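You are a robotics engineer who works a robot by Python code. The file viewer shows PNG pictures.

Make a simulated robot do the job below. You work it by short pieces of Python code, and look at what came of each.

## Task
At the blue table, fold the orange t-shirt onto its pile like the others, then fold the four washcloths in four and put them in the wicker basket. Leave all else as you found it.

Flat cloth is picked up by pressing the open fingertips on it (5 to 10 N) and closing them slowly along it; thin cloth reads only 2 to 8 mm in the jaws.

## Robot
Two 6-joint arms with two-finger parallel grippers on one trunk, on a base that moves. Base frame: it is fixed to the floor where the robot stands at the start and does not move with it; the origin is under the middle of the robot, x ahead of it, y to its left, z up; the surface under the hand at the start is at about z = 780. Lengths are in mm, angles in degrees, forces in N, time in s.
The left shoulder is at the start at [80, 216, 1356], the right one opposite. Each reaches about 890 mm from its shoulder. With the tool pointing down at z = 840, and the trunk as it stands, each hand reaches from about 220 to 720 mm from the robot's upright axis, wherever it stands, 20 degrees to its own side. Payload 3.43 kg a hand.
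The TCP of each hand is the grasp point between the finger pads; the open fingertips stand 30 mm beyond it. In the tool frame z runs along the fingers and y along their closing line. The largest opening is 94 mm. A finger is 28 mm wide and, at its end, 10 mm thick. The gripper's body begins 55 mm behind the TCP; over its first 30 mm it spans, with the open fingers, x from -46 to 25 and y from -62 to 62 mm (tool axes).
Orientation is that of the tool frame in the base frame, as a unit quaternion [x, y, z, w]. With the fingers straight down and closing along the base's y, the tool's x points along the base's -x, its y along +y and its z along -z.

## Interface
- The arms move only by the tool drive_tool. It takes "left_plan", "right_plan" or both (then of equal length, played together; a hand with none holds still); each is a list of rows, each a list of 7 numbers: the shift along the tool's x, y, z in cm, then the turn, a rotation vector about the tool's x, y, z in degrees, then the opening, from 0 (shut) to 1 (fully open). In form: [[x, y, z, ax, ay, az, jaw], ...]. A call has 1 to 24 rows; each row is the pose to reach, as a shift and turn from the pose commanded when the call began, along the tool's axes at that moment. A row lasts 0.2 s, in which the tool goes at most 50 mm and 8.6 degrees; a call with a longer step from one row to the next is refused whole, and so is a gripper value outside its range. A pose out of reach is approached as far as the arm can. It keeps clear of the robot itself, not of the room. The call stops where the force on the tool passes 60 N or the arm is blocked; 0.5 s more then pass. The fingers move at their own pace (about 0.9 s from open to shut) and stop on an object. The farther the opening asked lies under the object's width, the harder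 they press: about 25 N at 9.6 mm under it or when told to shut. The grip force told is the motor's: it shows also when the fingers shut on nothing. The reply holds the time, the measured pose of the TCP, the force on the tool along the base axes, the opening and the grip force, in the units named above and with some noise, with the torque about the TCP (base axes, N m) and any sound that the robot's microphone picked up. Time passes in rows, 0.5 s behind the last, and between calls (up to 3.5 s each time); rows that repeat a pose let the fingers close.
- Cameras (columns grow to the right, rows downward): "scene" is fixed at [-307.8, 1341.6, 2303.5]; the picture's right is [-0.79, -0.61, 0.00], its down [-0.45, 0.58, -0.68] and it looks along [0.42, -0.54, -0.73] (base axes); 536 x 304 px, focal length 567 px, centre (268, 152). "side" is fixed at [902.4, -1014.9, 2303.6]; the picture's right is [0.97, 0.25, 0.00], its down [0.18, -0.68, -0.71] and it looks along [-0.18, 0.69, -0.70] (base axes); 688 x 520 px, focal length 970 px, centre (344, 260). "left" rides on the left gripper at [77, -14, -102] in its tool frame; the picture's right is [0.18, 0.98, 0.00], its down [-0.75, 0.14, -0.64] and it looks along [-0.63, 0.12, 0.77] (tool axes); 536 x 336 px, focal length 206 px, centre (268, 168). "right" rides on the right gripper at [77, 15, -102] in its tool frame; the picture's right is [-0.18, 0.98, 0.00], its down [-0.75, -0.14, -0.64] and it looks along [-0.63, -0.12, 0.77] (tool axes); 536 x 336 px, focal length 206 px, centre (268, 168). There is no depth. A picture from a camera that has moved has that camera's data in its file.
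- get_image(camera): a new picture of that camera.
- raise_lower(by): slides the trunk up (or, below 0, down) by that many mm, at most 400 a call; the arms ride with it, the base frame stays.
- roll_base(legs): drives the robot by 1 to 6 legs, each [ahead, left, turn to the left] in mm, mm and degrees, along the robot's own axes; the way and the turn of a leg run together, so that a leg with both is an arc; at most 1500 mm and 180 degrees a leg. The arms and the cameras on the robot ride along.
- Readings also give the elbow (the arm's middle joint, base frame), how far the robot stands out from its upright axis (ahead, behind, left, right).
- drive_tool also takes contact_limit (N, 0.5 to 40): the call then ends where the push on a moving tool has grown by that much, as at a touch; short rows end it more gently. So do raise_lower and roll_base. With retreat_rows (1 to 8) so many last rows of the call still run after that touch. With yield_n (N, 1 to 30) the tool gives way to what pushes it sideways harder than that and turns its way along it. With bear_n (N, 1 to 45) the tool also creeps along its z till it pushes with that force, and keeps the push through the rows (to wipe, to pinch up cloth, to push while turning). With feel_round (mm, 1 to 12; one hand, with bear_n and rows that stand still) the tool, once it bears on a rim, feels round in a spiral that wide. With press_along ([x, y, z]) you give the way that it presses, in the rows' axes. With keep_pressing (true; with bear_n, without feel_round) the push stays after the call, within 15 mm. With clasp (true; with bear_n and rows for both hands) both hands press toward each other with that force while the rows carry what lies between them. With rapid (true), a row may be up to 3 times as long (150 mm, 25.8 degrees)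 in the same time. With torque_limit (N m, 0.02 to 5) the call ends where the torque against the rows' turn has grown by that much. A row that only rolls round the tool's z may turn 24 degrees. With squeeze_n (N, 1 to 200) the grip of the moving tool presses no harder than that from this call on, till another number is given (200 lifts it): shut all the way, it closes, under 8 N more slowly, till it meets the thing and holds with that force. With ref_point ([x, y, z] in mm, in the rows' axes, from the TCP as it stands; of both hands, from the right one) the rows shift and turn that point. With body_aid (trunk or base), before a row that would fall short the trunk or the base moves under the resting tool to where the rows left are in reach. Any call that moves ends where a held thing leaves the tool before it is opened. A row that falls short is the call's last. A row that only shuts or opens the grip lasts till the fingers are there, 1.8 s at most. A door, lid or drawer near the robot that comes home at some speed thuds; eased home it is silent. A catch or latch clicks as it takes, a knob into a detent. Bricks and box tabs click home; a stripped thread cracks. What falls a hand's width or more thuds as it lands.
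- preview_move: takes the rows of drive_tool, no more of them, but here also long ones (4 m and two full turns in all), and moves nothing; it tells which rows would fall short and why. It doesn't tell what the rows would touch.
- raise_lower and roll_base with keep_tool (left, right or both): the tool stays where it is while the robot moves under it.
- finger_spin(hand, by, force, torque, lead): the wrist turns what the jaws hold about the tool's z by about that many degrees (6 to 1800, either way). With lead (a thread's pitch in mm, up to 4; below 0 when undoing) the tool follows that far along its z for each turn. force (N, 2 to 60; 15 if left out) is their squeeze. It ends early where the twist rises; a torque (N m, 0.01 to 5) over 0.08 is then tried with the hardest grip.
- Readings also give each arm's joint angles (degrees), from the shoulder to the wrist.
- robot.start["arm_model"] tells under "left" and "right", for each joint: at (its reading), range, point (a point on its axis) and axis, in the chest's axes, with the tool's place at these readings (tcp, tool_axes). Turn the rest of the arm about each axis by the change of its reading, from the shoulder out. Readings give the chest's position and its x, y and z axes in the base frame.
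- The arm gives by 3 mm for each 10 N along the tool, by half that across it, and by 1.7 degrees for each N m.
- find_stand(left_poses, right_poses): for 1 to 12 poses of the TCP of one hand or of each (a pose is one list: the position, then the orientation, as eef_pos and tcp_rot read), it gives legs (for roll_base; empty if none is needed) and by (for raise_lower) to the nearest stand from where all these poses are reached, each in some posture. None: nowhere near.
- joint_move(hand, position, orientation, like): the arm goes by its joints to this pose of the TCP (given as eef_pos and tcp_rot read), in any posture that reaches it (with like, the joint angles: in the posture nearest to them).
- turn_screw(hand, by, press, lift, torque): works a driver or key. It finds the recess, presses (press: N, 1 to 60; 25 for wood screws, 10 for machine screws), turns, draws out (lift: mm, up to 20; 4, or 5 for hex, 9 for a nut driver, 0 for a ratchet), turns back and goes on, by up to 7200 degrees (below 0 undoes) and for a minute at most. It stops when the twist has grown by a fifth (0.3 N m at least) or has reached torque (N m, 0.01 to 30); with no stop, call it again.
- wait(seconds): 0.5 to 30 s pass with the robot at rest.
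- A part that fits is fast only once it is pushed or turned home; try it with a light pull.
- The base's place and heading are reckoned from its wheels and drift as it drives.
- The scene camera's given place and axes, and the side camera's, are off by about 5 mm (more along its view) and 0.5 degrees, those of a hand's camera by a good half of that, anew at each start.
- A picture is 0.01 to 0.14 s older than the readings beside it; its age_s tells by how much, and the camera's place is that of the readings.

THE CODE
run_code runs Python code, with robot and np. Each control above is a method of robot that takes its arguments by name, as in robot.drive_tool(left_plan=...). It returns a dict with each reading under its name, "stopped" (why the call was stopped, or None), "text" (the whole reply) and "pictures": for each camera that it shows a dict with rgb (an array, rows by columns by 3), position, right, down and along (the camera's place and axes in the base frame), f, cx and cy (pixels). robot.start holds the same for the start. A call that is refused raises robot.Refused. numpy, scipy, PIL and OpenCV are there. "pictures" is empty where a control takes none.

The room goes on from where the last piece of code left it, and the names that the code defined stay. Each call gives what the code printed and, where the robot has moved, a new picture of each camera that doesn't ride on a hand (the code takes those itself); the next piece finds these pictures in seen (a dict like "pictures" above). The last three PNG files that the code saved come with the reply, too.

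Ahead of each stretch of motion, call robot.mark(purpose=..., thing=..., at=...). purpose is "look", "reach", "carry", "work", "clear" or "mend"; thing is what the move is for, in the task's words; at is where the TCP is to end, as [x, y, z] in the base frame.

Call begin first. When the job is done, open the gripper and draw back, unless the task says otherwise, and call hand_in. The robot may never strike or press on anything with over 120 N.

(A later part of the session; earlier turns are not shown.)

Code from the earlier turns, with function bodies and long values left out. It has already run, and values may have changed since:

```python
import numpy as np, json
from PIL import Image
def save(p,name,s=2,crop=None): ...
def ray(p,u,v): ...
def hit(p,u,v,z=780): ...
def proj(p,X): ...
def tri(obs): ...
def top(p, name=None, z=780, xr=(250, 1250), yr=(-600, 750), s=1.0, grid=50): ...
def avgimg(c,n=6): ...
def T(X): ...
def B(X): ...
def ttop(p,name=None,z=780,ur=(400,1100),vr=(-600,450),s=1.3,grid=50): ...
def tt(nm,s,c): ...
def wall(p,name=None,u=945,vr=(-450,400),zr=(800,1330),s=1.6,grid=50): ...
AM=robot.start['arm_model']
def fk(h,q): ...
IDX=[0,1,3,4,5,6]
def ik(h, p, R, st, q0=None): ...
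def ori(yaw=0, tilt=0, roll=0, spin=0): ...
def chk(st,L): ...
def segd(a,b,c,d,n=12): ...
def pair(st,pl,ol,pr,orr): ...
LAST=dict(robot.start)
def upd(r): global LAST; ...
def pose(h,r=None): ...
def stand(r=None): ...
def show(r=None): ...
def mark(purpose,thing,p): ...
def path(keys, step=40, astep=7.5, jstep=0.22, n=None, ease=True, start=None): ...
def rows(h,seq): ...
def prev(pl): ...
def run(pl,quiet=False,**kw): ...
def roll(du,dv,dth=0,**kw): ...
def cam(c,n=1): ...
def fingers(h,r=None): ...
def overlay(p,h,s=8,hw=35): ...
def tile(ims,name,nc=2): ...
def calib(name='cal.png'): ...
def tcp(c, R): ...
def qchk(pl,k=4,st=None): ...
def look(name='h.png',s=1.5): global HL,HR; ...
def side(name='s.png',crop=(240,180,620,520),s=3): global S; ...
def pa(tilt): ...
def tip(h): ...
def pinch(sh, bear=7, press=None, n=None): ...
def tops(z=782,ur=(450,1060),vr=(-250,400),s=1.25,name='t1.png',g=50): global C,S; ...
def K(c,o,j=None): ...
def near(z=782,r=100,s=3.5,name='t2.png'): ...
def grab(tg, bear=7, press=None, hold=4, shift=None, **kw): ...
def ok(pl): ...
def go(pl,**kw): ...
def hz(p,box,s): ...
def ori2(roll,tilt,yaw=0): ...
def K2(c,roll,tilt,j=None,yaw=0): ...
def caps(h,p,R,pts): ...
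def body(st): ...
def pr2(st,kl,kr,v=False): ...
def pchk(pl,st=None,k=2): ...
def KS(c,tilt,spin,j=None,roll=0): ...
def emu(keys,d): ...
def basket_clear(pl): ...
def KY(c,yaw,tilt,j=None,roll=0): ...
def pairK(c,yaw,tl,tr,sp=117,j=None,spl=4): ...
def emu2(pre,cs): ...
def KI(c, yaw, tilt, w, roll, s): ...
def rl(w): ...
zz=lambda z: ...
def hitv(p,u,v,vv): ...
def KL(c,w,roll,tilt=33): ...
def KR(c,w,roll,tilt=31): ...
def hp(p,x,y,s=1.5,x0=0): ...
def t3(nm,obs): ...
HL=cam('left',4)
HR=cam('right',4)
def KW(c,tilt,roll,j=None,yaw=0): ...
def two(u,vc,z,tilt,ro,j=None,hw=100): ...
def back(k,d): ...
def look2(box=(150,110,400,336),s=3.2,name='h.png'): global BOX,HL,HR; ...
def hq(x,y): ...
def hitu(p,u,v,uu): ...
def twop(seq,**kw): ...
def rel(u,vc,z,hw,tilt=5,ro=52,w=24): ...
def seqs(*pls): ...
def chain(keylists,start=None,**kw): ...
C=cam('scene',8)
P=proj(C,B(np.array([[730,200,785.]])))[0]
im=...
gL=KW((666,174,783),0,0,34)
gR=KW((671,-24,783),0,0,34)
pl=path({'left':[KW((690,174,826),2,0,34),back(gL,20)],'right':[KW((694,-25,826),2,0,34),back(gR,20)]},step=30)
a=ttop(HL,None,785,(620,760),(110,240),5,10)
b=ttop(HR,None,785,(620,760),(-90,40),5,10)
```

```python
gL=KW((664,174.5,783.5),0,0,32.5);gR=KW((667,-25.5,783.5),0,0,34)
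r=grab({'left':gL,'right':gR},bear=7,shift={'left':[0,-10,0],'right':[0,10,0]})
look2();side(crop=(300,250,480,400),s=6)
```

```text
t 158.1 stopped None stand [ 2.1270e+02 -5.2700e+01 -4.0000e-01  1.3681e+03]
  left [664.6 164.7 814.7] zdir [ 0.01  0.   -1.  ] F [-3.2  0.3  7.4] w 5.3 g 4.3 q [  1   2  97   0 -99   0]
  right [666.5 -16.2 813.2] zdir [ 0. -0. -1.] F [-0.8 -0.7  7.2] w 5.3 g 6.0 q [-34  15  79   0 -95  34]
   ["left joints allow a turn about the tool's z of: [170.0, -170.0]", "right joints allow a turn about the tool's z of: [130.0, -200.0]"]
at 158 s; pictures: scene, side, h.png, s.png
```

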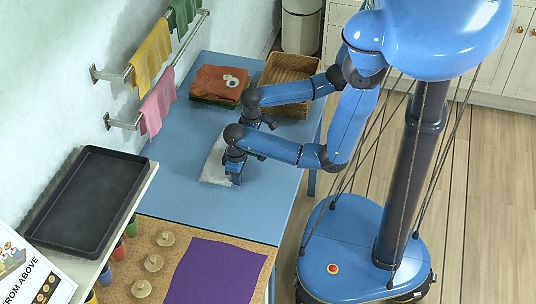

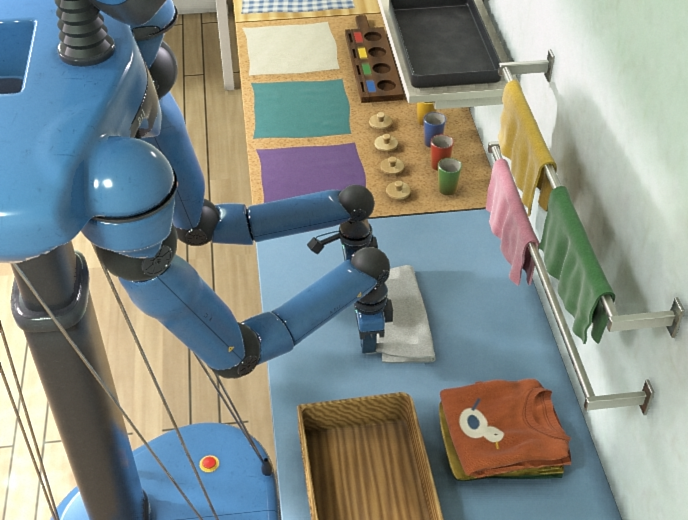

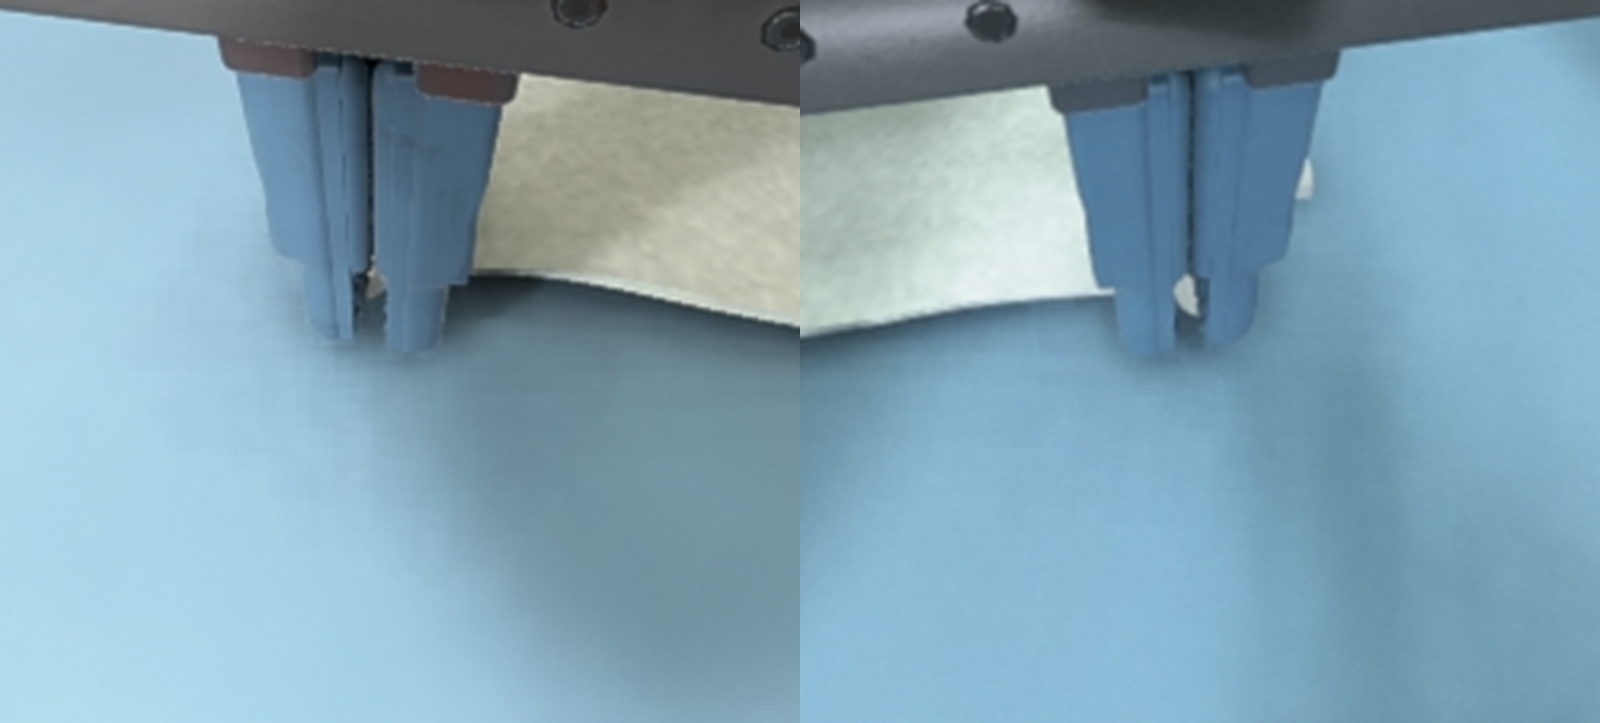

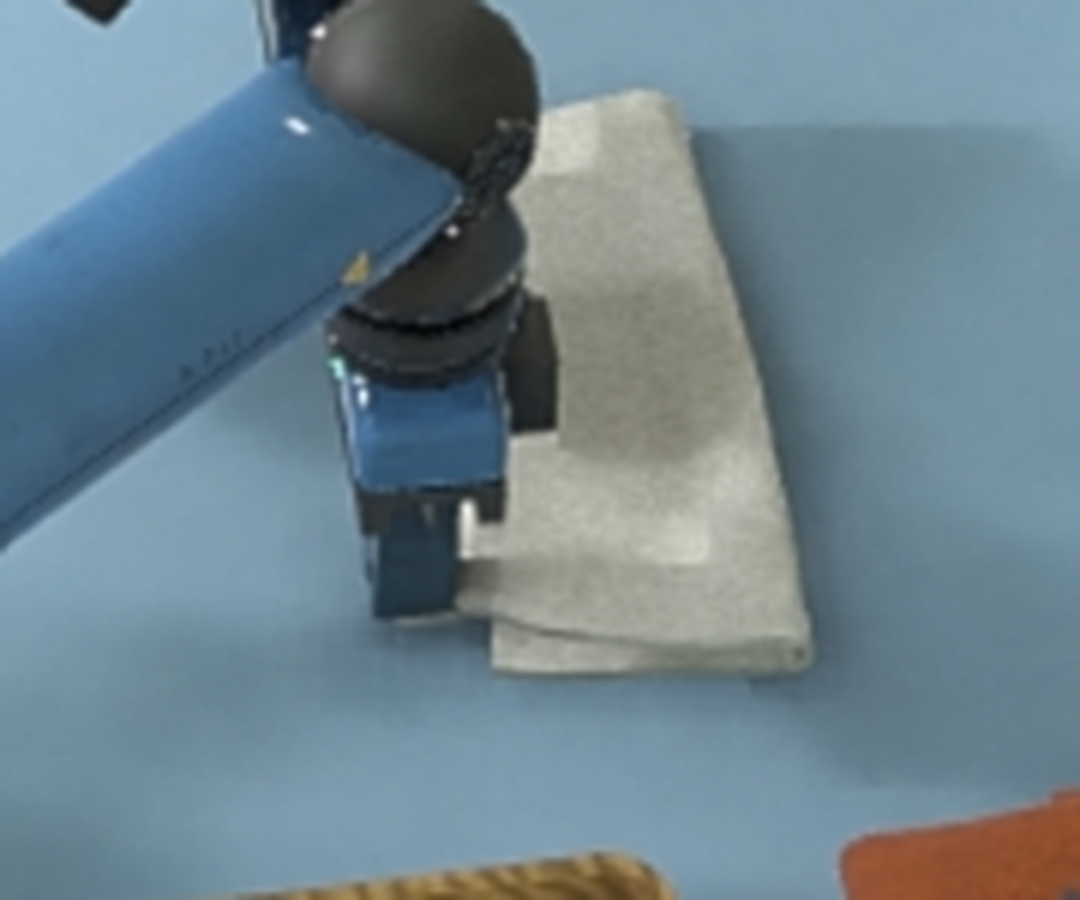

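```python
def hands(u,z,tilt=0,vl=163,vr=-16,du=2,j=0): return {'left':KW((u-du,vl,z),tilt,0,j),'right':KW((u+du,vr,z),tilt,0,j)}
def hp(seq,**kw):
    ks=[hands(*s) for s in seq];return path({h:[k[h] for k in ks] for h in ('left','right')},**kw)
pl=hp([(668,796),(680,820),(704,848)],step=20)
go(pl);look2(box=(120,60,430,336),s=2.6);side(crop=(300,230,500,400),s=5)
```

```text
t 159.6 stopped None stand [ 2.1450e+02 -5.2400e+01 -4.0000e-01  1.3681e+03]
  left [701.8 163.1 875.3] zdir [-0. -0. -1.] F [-1.2  0.  -0.1] w 5.3 g 4.6 q [   0    9   99    0 -108    0]
  right [706.8 -15.8 876. ] zdir [-0.01  0.01 -1.  ] F [-1.  -0.4  0.5] w 5.0 g 6.1 q [ -32   22   82    1 -104   31]
   ["left joints allow a turn about the tool's z of: [170.0, -170.0]", "right joints allow a turn about the tool's z of: [140.0, -200.0]"]
at 160 s; pictures: scene, side, h.png, s.png
```

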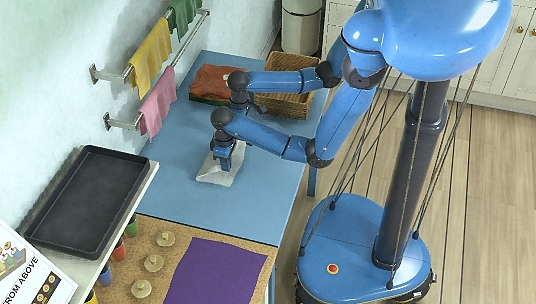

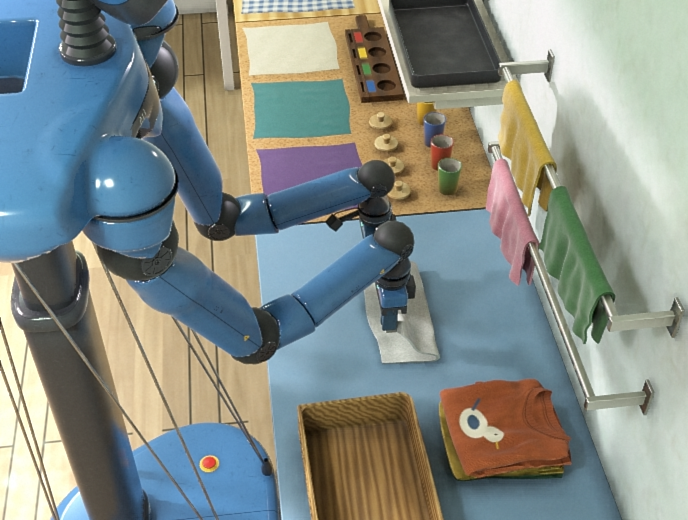

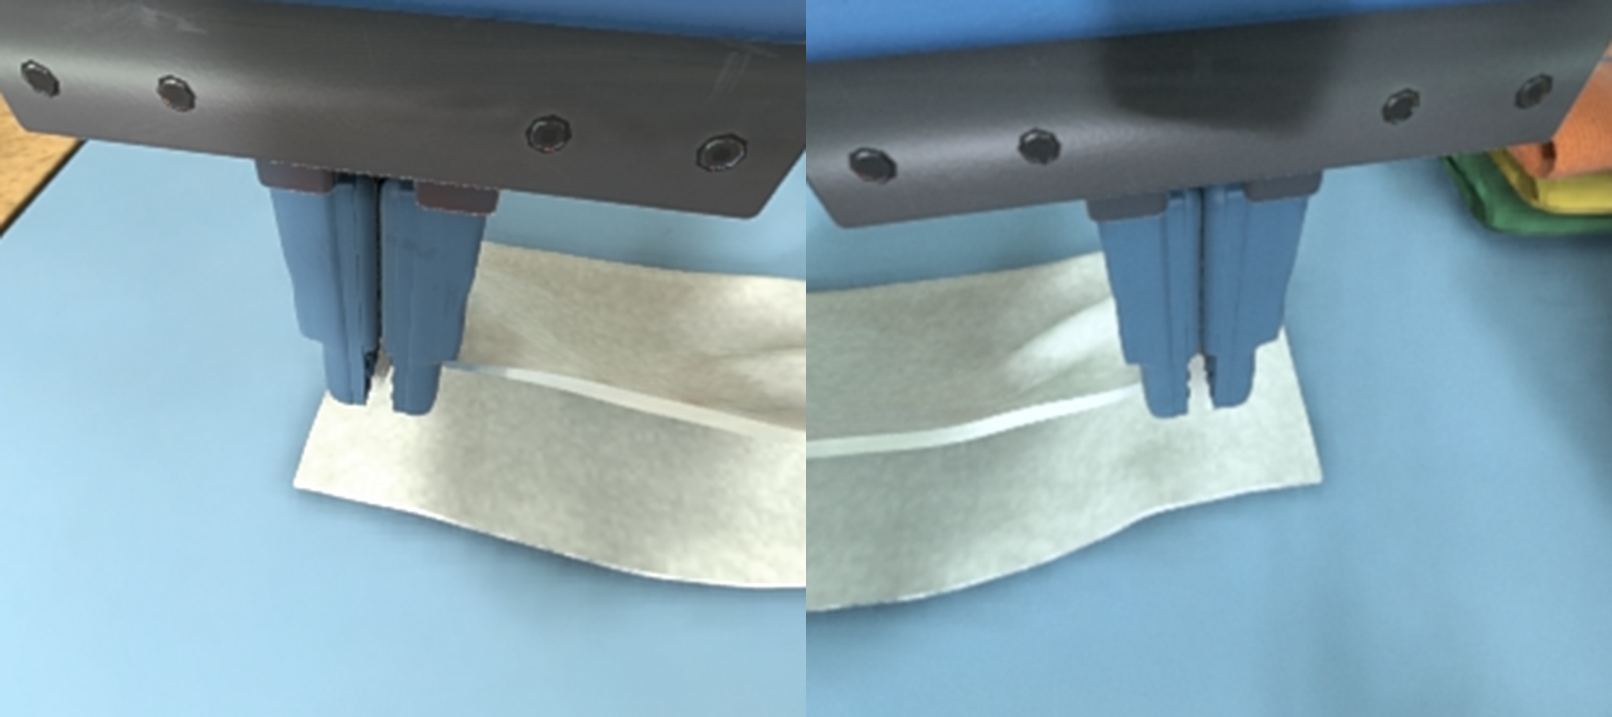

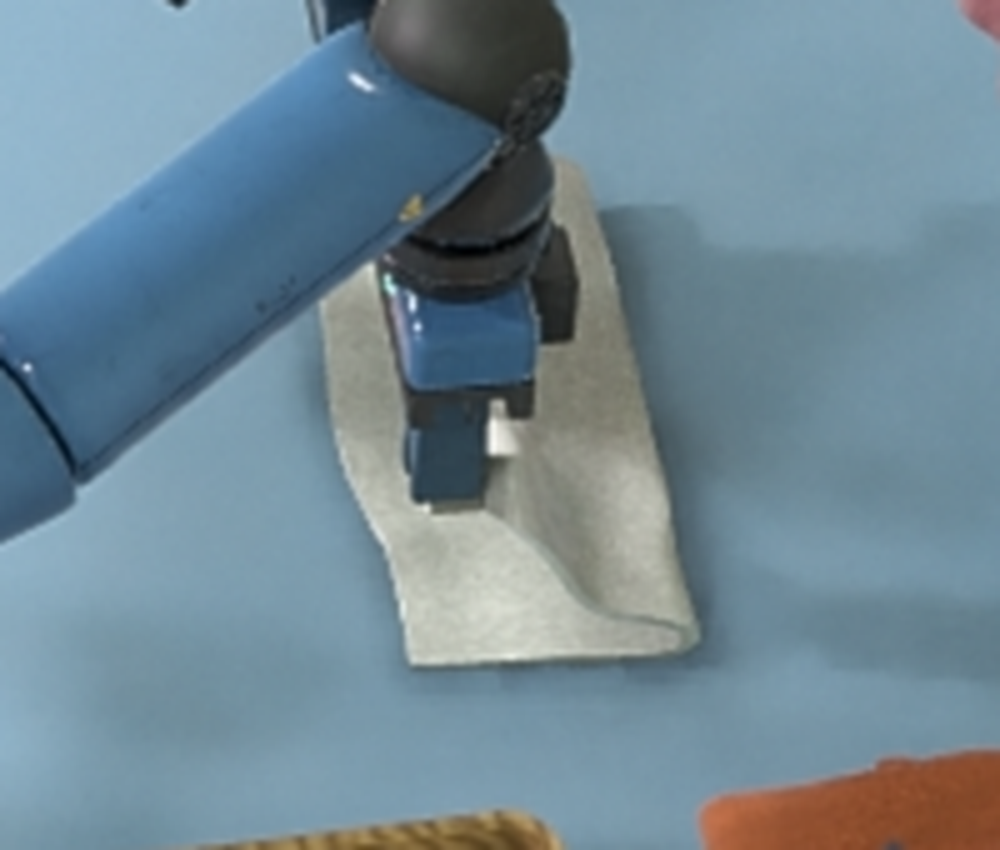

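```python
for q in [(294,487),(1321,482),(800,588),(830,608)]:
    print(T(hit(*hq(*q),z=785)).round())
pl=hp([(735,878,2),(775,893,3),(812,890,3)],step=26)
go(pl);look2(box=(120,60,430,336),s=2.6);side(crop=(300,230,500,400),s=5)
```

```text
[683. 191. 785.]
[687. -59. 785.]
[683.  26. 785.]
[677. 104. 785.]
t 161.7 stopped None stand [ 2.1410e+02 -5.2300e+01 -4.0000e-01  1.3681e+03]
  left [808.8 162.8 919.5] zdir [ 0.05 -0.   -1.  ] F [-1.7  0.1 -0.2] w 5.3 g 4.9 q [   0   26   83    0 -106    0]
  right [812.1 -16.2 920.2] zdir [ 0.05  0.   -1.  ] F [-0.5 -0.5  2.3] w 5.0 g 6.4 q [-27  37  64  -1 -98  26]
   ["left joints allow a turn about the tool's z of: [170.0, -170.0]", "right joints allow a turn about the tool's z of: [140.0, -190.0]"]
at 162 s; pictures: scene, side, h.png, s.png
```

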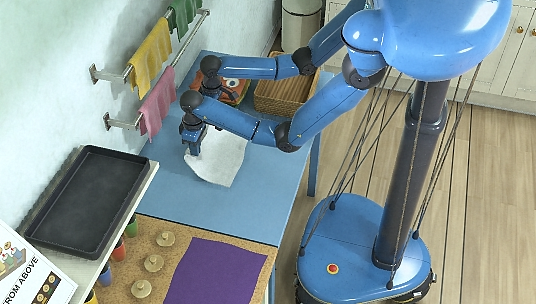

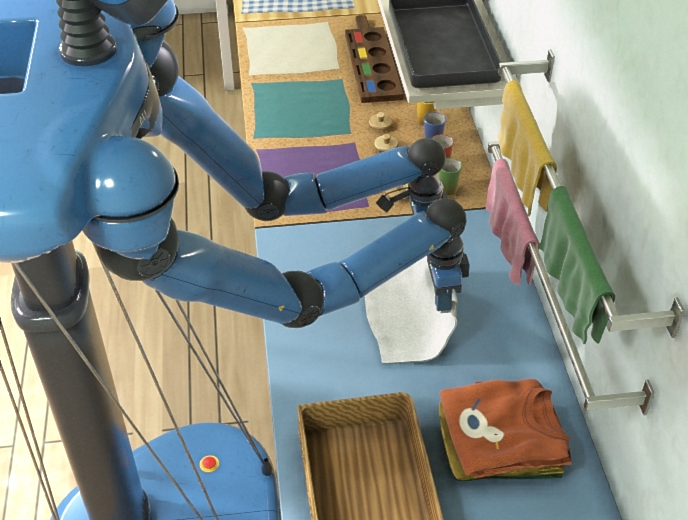

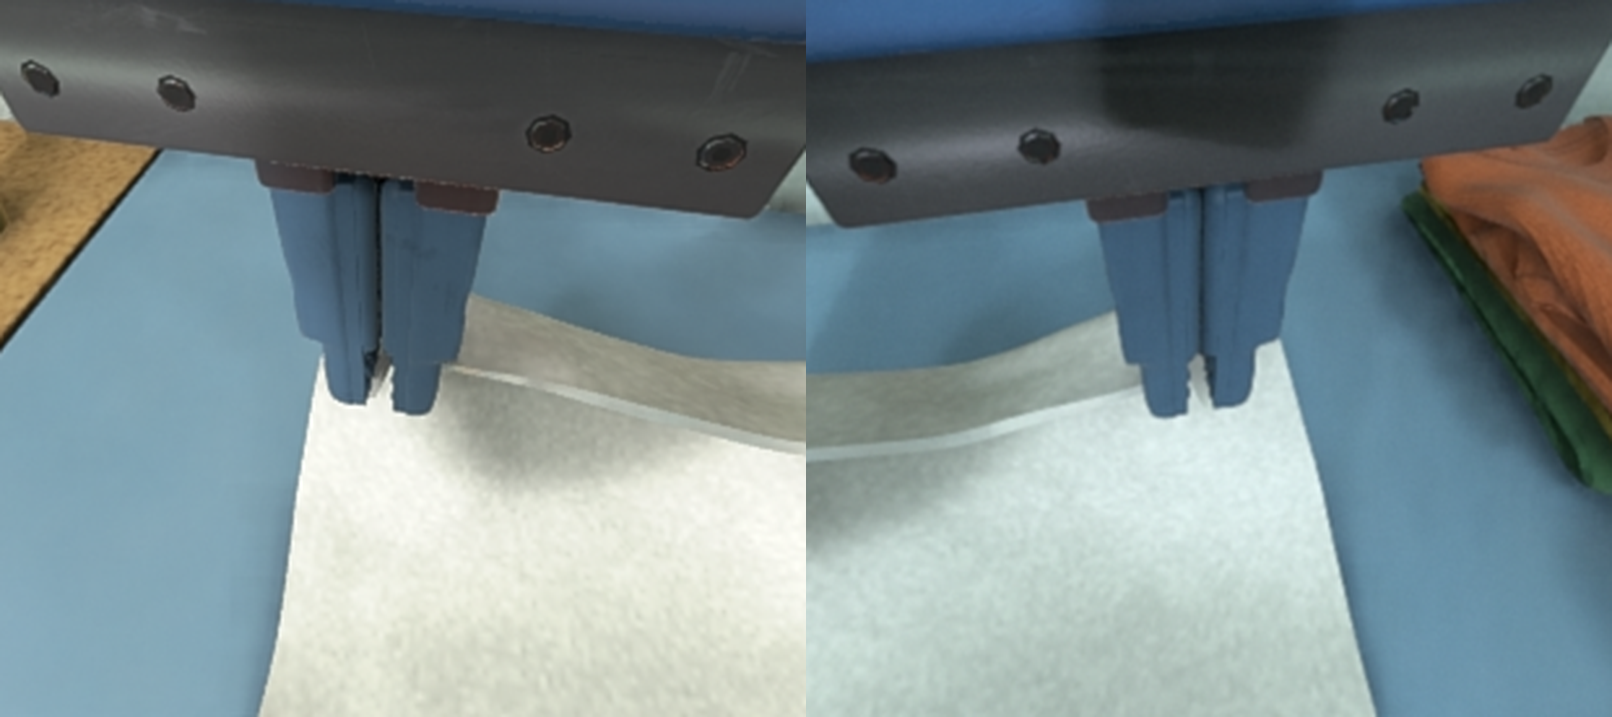

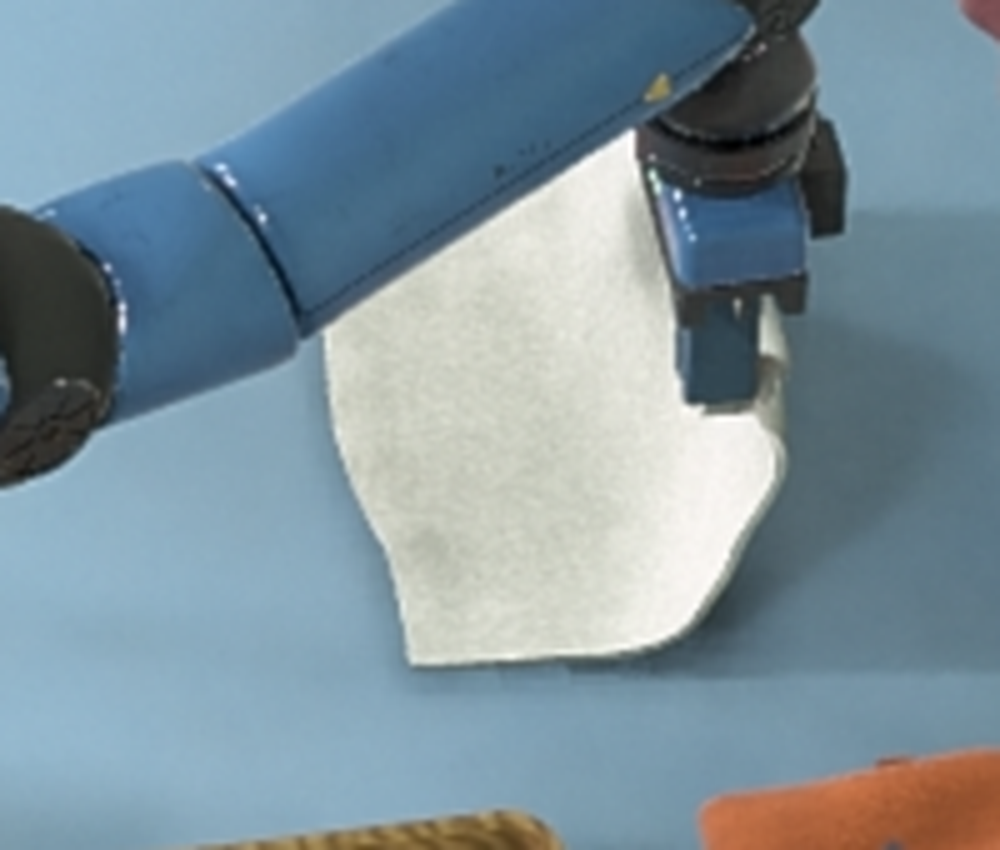

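```python
pl=hp([(806,872,3,161,-18),(770,856,2,159,-20),(724,826,1,157,-22,3),(692,800,0,157,-22,3),(683,788,0,157,-22,3)],step=24)
go(pl);look2(box=(120,60,430,336),s=2.6);side(crop=(300,230,500,400),s=5)
```

```text
t 163.8 stopped None stand [ 2.1410e+02 -5.2500e+01 -4.0000e-01  1.3682e+03]
  left [680.8 157.  818. ] zdir [ 0.01 -0.01 -1.  ] F [-0.4 -0.5  1.6] w 5.3 g 4.5 q [  0   4  95   0 -99   0]
  right [686.  -22.2 818.3] zdir [ 0.01 -0.   -1.  ] F [-0.7 -0.1  3.6] w 5.0 g 5.7 q [-33  17  78   0 -94  32]
   ["left joints allow a turn about the tool's z of: [170.0, -170.0]", "right joints allow a turn about the tool's z of: [140.0, -200.0]"]
at 164 s; pictures: scene, side, h.png, s.png
```

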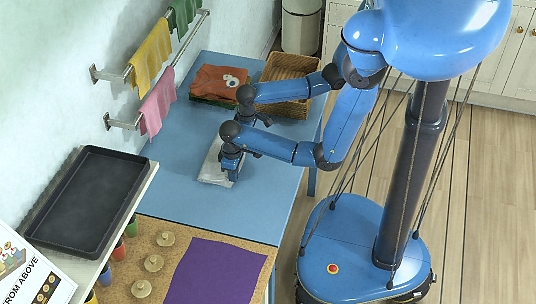

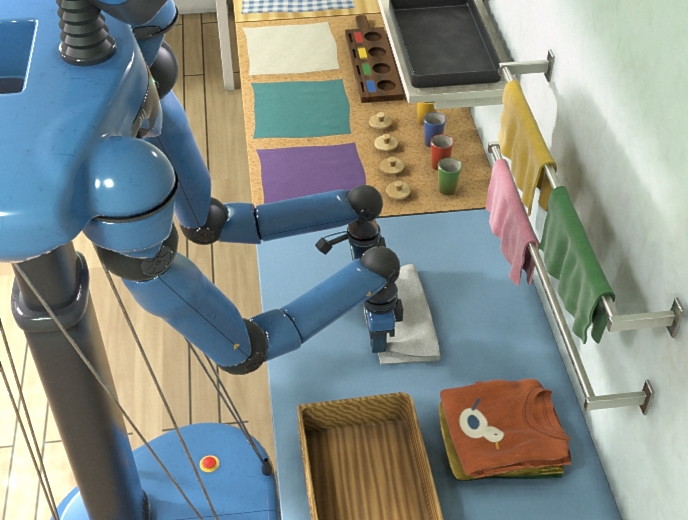

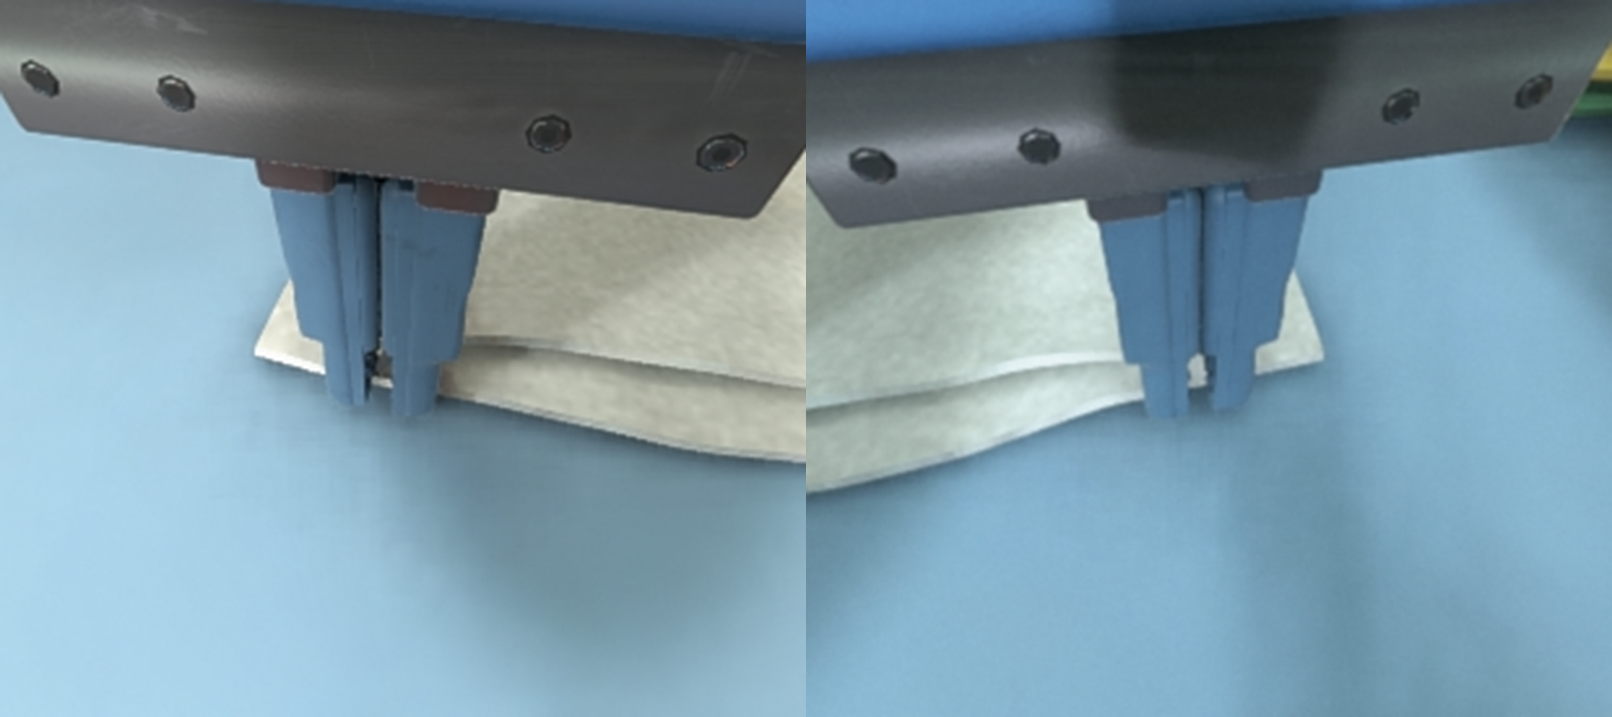

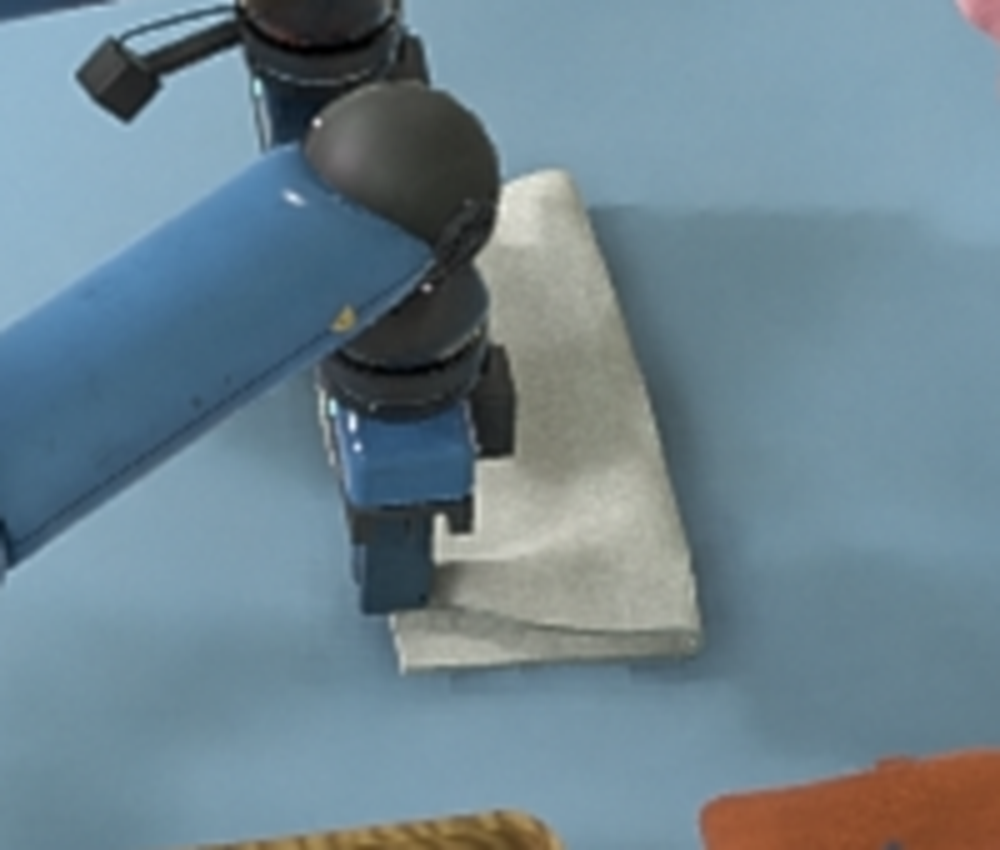

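```python
mark('clear','white washcloth',(700,-20,860))
pl=chain([{'left':[KW((680,169,787.2),0,0,35)],'right':[KW((685.5,-34.5,787.2),0,0,36)],'kw':dict(jstep=0.07,ease=False)},
 {'left':[KW((680,173,788),0,0,38),KW((682,178,805),1,0,40),KW((700,190,835),5,0,44)],'right':[KW((685.5,-38,788),0,0,39),KW((687,-41,805),1,0,44),KW((700,-34,835),3,0,56)],'kw':dict(step=20)}])
go(pl);look2(box=(120,60,430,336),s=2.6);side(crop=(300,230,500,400),s=5)
a=ttop(HL,None,787,(640,840),(60,230),4,10);b=ttop(HR,None,787,(640,840),(-90,80),4,10)
tile([a,b],'t2.png')
```

```text
t 166.3 stopped None stand [ 2.1470e+02 -5.2300e+01 -4.0000e-01  1.3681e+03]
  left [696.8 190.  864.2] zdir [ 0.09  0.   -1.  ] F [-1.7 -0.6 -0.1] w 42.6 g 0.0 q [   4    5  102    0 -102   -4]
  right [698.9 -33.9 864. ] zdir [ 0.04 -0.   -1.  ] F [-0.9  1.   1.4] w 56.0 g 0.0 q [ -31   17   86   -2 -101   31]
   ["left joints allow a turn about the tool's z of: [160.0, -170.0]", "right joints allow a turn about the tool's z of: [140.0, -200.0]"]
at 166 s; pictures: scene, side, h.png, s.png, t2.png
```

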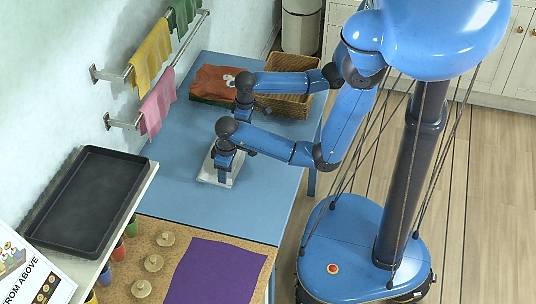

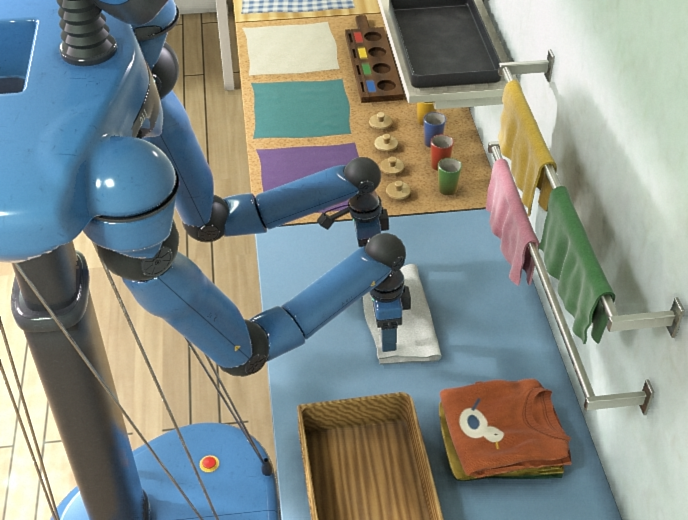

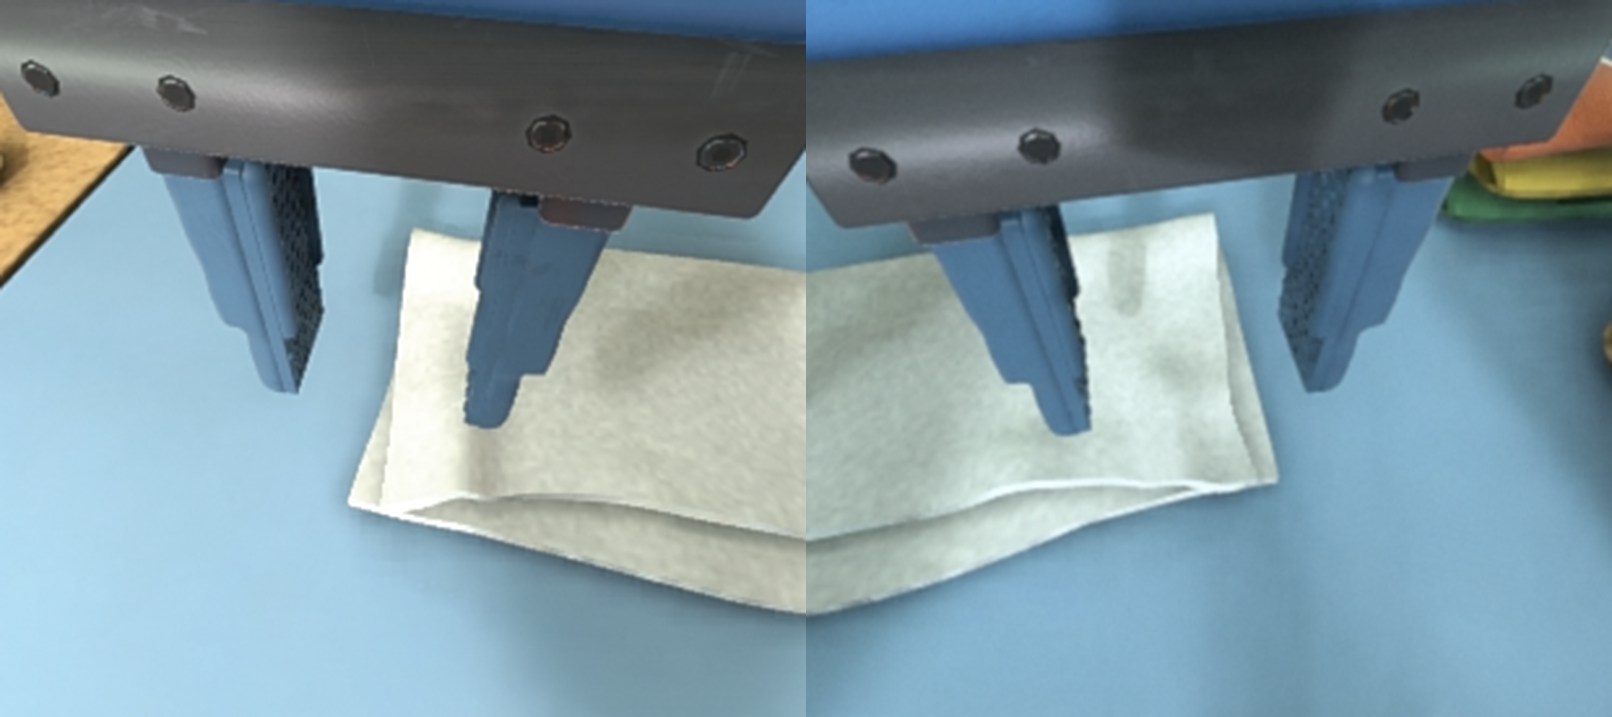

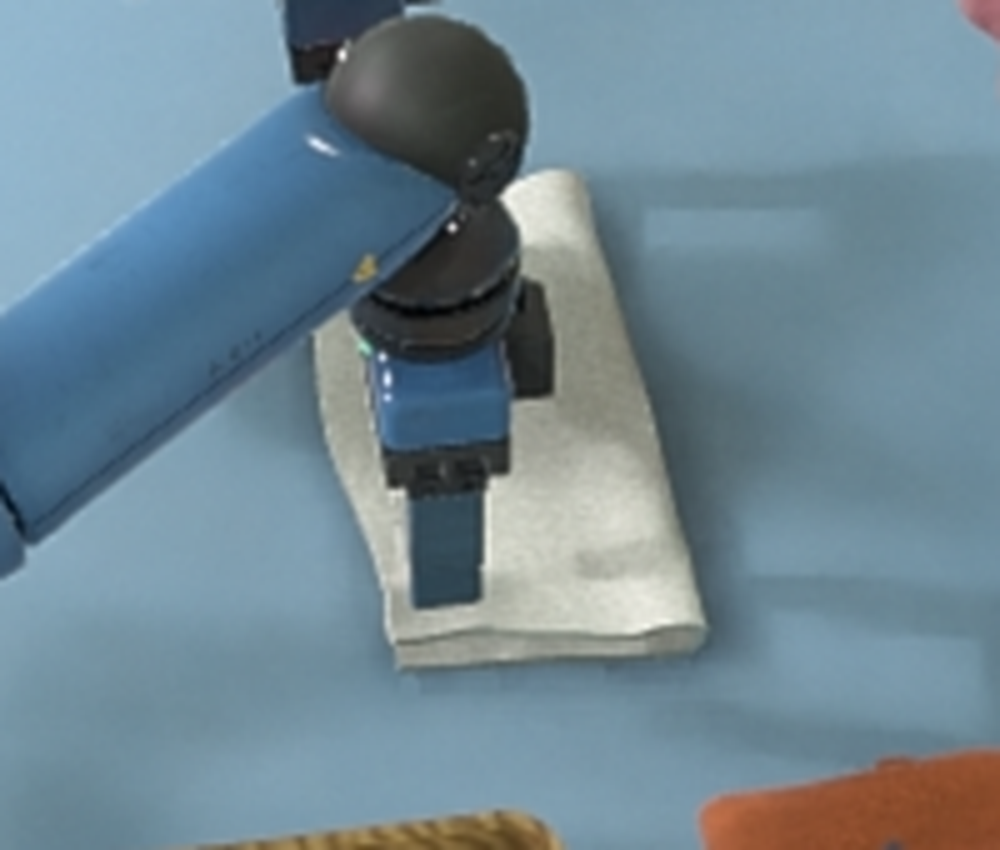

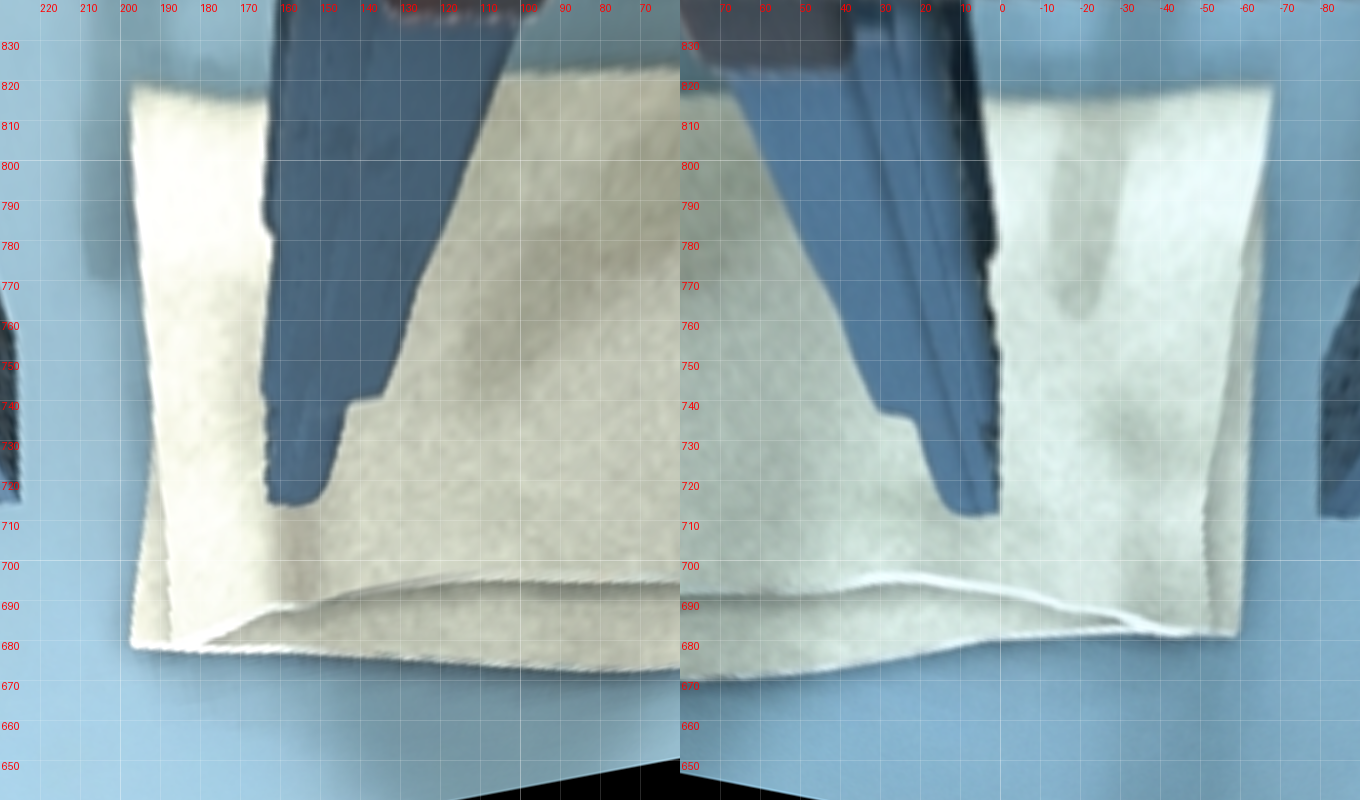

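```python
gM=KW((752,65,789),0,0,66)
park=KW((770,300,900),38,-22,56)
pl=path({'left':[KW((725,245,865),20,-10,50),KW((755,285,890),32,-18,56),park],'right':[KW((725,15,838),2,0,64),KW((748,58,826),0,0,66),back(gM,20)]},step=36)
pchk(pl);prev(pl)
gLp=KW((951,185,952),82,-50,56);gRp=KW((956,2,952),82,50,56)
print(pr2(stand(),gLp,gRp)); print(ik('left',gLp[0],gLp[1],stand())[2].round())
```

```text
0 [700. 204. 871.] [704. -24. 866.] {'e': (0, 0), 'd': (107, 3, 3), 'body': 70, 'ql': [8, 4, 104, 3, -100, -7], 'qr': [-32, 19, 84, -1, -101, 31]}
2 [712. 244. 890.] [721.   9. 868.] {'e': (0, 0), 'd': (127, 3, 3), 'body': 75, 'ql': [18, 3, 106, 14, -95, -16], 'qr': [-34, 25, 75, -1, -98, 33]}
4 [736. 289. 912.] [746.  54. 859.] {'e': (0, 0), 'd': (147, 3, 3), 'body': 82, 'ql': [29, 6, 103, 29, -90, -28], 'qr': [-36, 35, 57, 0, -91, 36]}
6 [753. 311. 922.] [752.  65. 839.] {'e': (0, 0), 'd': (159, 6, 3), 'body': 83, 'ql': [34, 9, 98, 39, -87, -36], 'qr': [-36, 38, 47, 0, -85, 36]}
N 7 every row is in reach
{'e': (0, 0), 'd': (166, 6, 6), 'body': 118, 'ql': [22, 38, 33, 91, -71, -101], 'qr': [-10, 31, 46, 97, -40, -97]}
[[ 296.  163. 1470.]
 [ 296.  163. 1368.]
 [ 359.  188. 1283.]
 [ 532.  257. 1108.]
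 [ 611.  289. 1041.]
 [ 801.  365.  973.]
 [ 846.  311.  967.]]
at 166 s; pictures: scene, side
```

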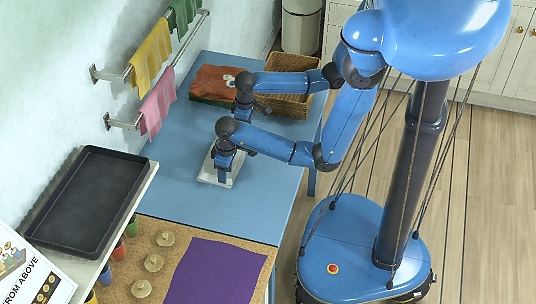

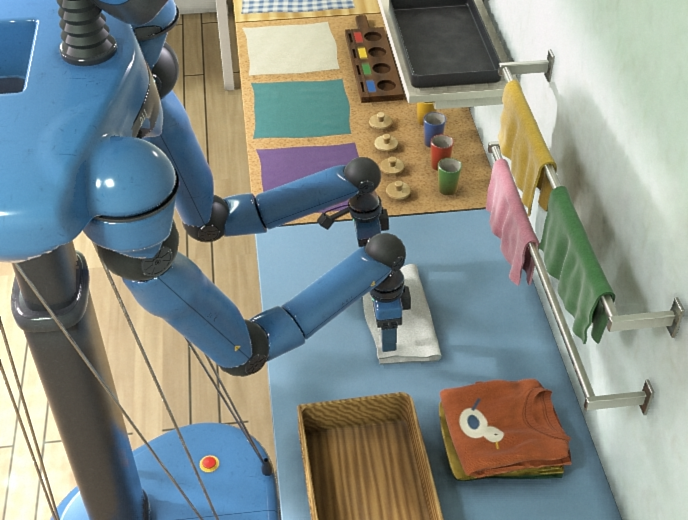

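```python
for cz in (1368,1430):
    st=stand().copy();st[3]=cz
    print('chest',cz)
    for c,t,ro in [((752,65,789),0,0),((752,65,920),0,0),((700,-60,985),0,0),((650,-170,995),0,0),((620,-280,995),0,0),((612,-400,960),0,-10),((612,-445,900),0,-20),((612,-405,885),0,-30),((612,-360,808),0,-30),((612,-260,900),0,20),((612,-325,808),0,30)]:
        k=KW(c,t,ro);q,e,pts=ik('right',k[0],k[1],st)
        db=min(segd(a,b,cc,ee,20)-r1-r2 for a,b,r1 in caps('right',k[0],k[1],pts) for cc,ee,r2 in body(st))
        print(c,t,ro,'e%.0f'%e,q[IDX].round(),'body',round(db),'elb',pts[3].round())
print(np.array(AM['right']['range'])[IDX])
print([l for l in LAST['text'].split('\n') if l.startswith('trunk')])
```

```text
Traceback (most recent call last):
  File "code87", line 2, in <module>
    st=stand().copy();st[3]=cz
       ^^^^^^^^^^^^
AttributeError: 'tuple' object has no attribute 'copy'
at 166 s; pictures: none, as the robot has not moved
```

```python
def reach1(h,L,st):
    for c,t,ro in L:
        k=KW(c,t,ro);q,e,pts=ik(h,k[0],k[1],st)
        db=min(segd(a,b,cc,ee,20)-r1-r2 for a,b,r1 in caps(h,k[0],k[1],pts) for cc,ee,r2 in body(st))
        print(c,t,ro,'e%.0f'%e,q[IDX].round(),'body',round(db),'elb',pts[3].round())
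L=[((752,65,789),0,0),((752,65,920),0,0),((700,-60,985),0,0),((650,-170,995),0,0),((620,-280,995),0,0),((612,-400,960),0,-10),((612,-445,900),0,-20),((612,-405,885),0,-30),((612,-360,808),0,-30),((612,-260,900),0,20),((612,-325,808),0,30)]
for cz in (1368,1430):
    st=list(stand());st[3]=cz
    print('chest',cz);reach1('right',L,st)
print(np.array(AM['right']['range'])[IDX])
print([l for l in LAST['text'].split('\n') if l.startswith('trunk')])
```

```text
chest 1368
(752, 65, 789) 0 0 e0 [-36.  40.  40.   0. -80.  36.] body 84 elb [ 504. -115. 1114.]
(752, 65, 920) 0 0 e0 [ -36.   38.   68.    0. -106.   36.] body 83 elb [ 497. -121. 1105.]
(700, -60, 985) 0 0 e46 [ -28.   19.  107.   -0. -115.   27.] body 80 elb [ 428. -200. 1037.]
(650, -170, 995) 0 0 e65 [ -16.    3.  128.   -0. -115.   15.] body 89 elb [ 346. -254. 1008.]
(620, -280, 995) 0 0 e67 [   2.   -5.  136.   -0. -115.   -2.] body 107 elb [ 300. -269. 1004.]
(612, -400, 960) 0 -10 e37 [  15.   -2.  129.  -12. -115.  -23.] body 111 elb [ 318. -276. 1005.]
(612, -445, 900) 0 -20 e0 [  16.   -0.  118.  -20. -111.  -25.] body 113 elb [ 326. -279. 1006.]
(612, -405, 885) 0 -30 e0 [   3.   -4.  116.  -32. -107.  -14.] body 106 elb [ 304. -269. 1004.]
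(612, -360, 808) 0 -30 e0 [ -5.  -6. 104. -30. -99.   0.] body 108 elb [ 293. -269. 1004.]
(612, -260, 900) 0 20 e17 [  12.   -4.  120.   22. -115.   -2.] body 108 elb [ 305. -271. 1004.]
(612, -325, 808) 0 30 e0 [  28.    1.   96.   28. -111.  -22.] body 115 elb [ 331. -290. 1007.]
chest 1430
(752, 65, 789) 0 0 e11 [-36.  48.  13.   0. -59.  36.] body 99 elb [ 532.  -95. 1216.]
(752, 65, 920) 0 0 e0 [-36.  37.  58.   0. -95.  36.] body 92 elb [ 494. -123. 1163.]
(700, -60, 985) 0 0 e11 [ -28.   19.   99.   -0. -115.   27.] body 89 elb [ 429. -199. 1099.]
(650, -170, 995) 0 0 e32 [ -16.    3.  119.   -0. -115.   15.] body 94 elb [ 350. -253. 1071.]
(620, -280, 995) 0 0 e34 [   2.   -4.  127.   -0. -115.   -2.] body 109 elb [ 306. -269. 1066.]
(612, -400, 960) 0 -10 e4 [  15.   -1.  120.  -11. -115.  -21.] body 116 elb [ 325. -278. 1067.]
(612, -445, 900) 0 -20 e0 [  16.   -3.  109.  -19. -100.  -21.] body 113 elb [ 310. -274. 1066.]
(612, -405, 885) 0 -30 e0 [  3.  -6. 106. -30. -98.  -8.] body 110 elb [ 294. -269. 1066.]
(612, -360, 808) 0 -30 e0 [ -5.  -5.  92. -30. -90.   6.] body 109 elb [ 298. -268. 1066.]
(612, -260, 900) 0 20 e0 [  12.   -4.  110.   21. -110.   -6.] body 111 elb [ 305. -271. 1066.]
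(612, -325, 808) 0 30 e0 [  28.    2.   84.   27. -101.  -27.] body 122 elb [ 336. -292. 1069.]
[[-107.  107.]
 [ -66.  124.]
 [   2.  147.]
 [-164.  164.]
 [-115.  115.]
 [-172.  172.]]
['trunk travel left (down, up): [-700.0, 140.0]']
at 166 s; pictures: none, as the robot has not moved
```

```python
mark('reach','white washcloth: middle, for the second fold',gM[0])
go(pl)
mark('work','white washcloth: second fold',gM[0])
r=grab({'right':gM},bear=9,hold=3)
look2(box=(120,60,430,336),s=2.6);side(crop=(300,200,500,400),s=5)
def scn(c=(750,65,800),w=55,s=9,name='c.png'):
    global C
    C=cam('scene',5);P=proj(C,B(np.array([c],float)))[0]
    Image.fromarray(np.asarray(C['rgb']).astype(np.uint8)).crop((int(P[0]-w),int(P[1]-w*.8),int(P[0]+w),int(P[1]+w*.8))).resize((int(2*w*s),int(1.6*w*s)),Image.LANCZOS).save(name)
scn()
```

```text
t 168.1 stopped None stand [ 2.1460e+02 -5.2000e+01 -4.0000e-01  1.3681e+03]
  left [753.2 311.3 921.1] zdir [ 0.57 -0.37 -0.73] F [-2.5 -1.1 -1.4] w 55.4 g 0.1 q [ 34   9  98  39 -87 -36]
  right [751.7  65.8 839.2] zdir [ 0. -0. -1.] F [-1.5  2.1  3.5] w 66.1 g 0.0 q [-36  38  47   0 -85  36]
   ["left joints allow a turn about the tool's z of: [130.0, -200.0]", "right joints allow a turn about the tool's z of: [130.0, -200.0]"]
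t 173.1 stopped None stand [ 2.1330e+02 -5.2600e+01 -4.0000e-01  1.3682e+03]
  left [752.3 311.  922.1] zdir [ 0.57 -0.37 -0.73] F [-2.2 -1.3 -0.8] w 55.4 g 0.0 q [ 34   9  98  39 -87 -36]
  right [752.3  65.2 817.2] zdir [ 0.  0. -1.] F [-1.8 -0.7  9.7] w 10.4 g 24.1 q [-36  40  39   0 -80  36]
   ["right joints allow a turn about the tool's z of: [130.0, -200.0]"]
at 173 s; pictures: scene, side, h.png, s.png, c.png
```

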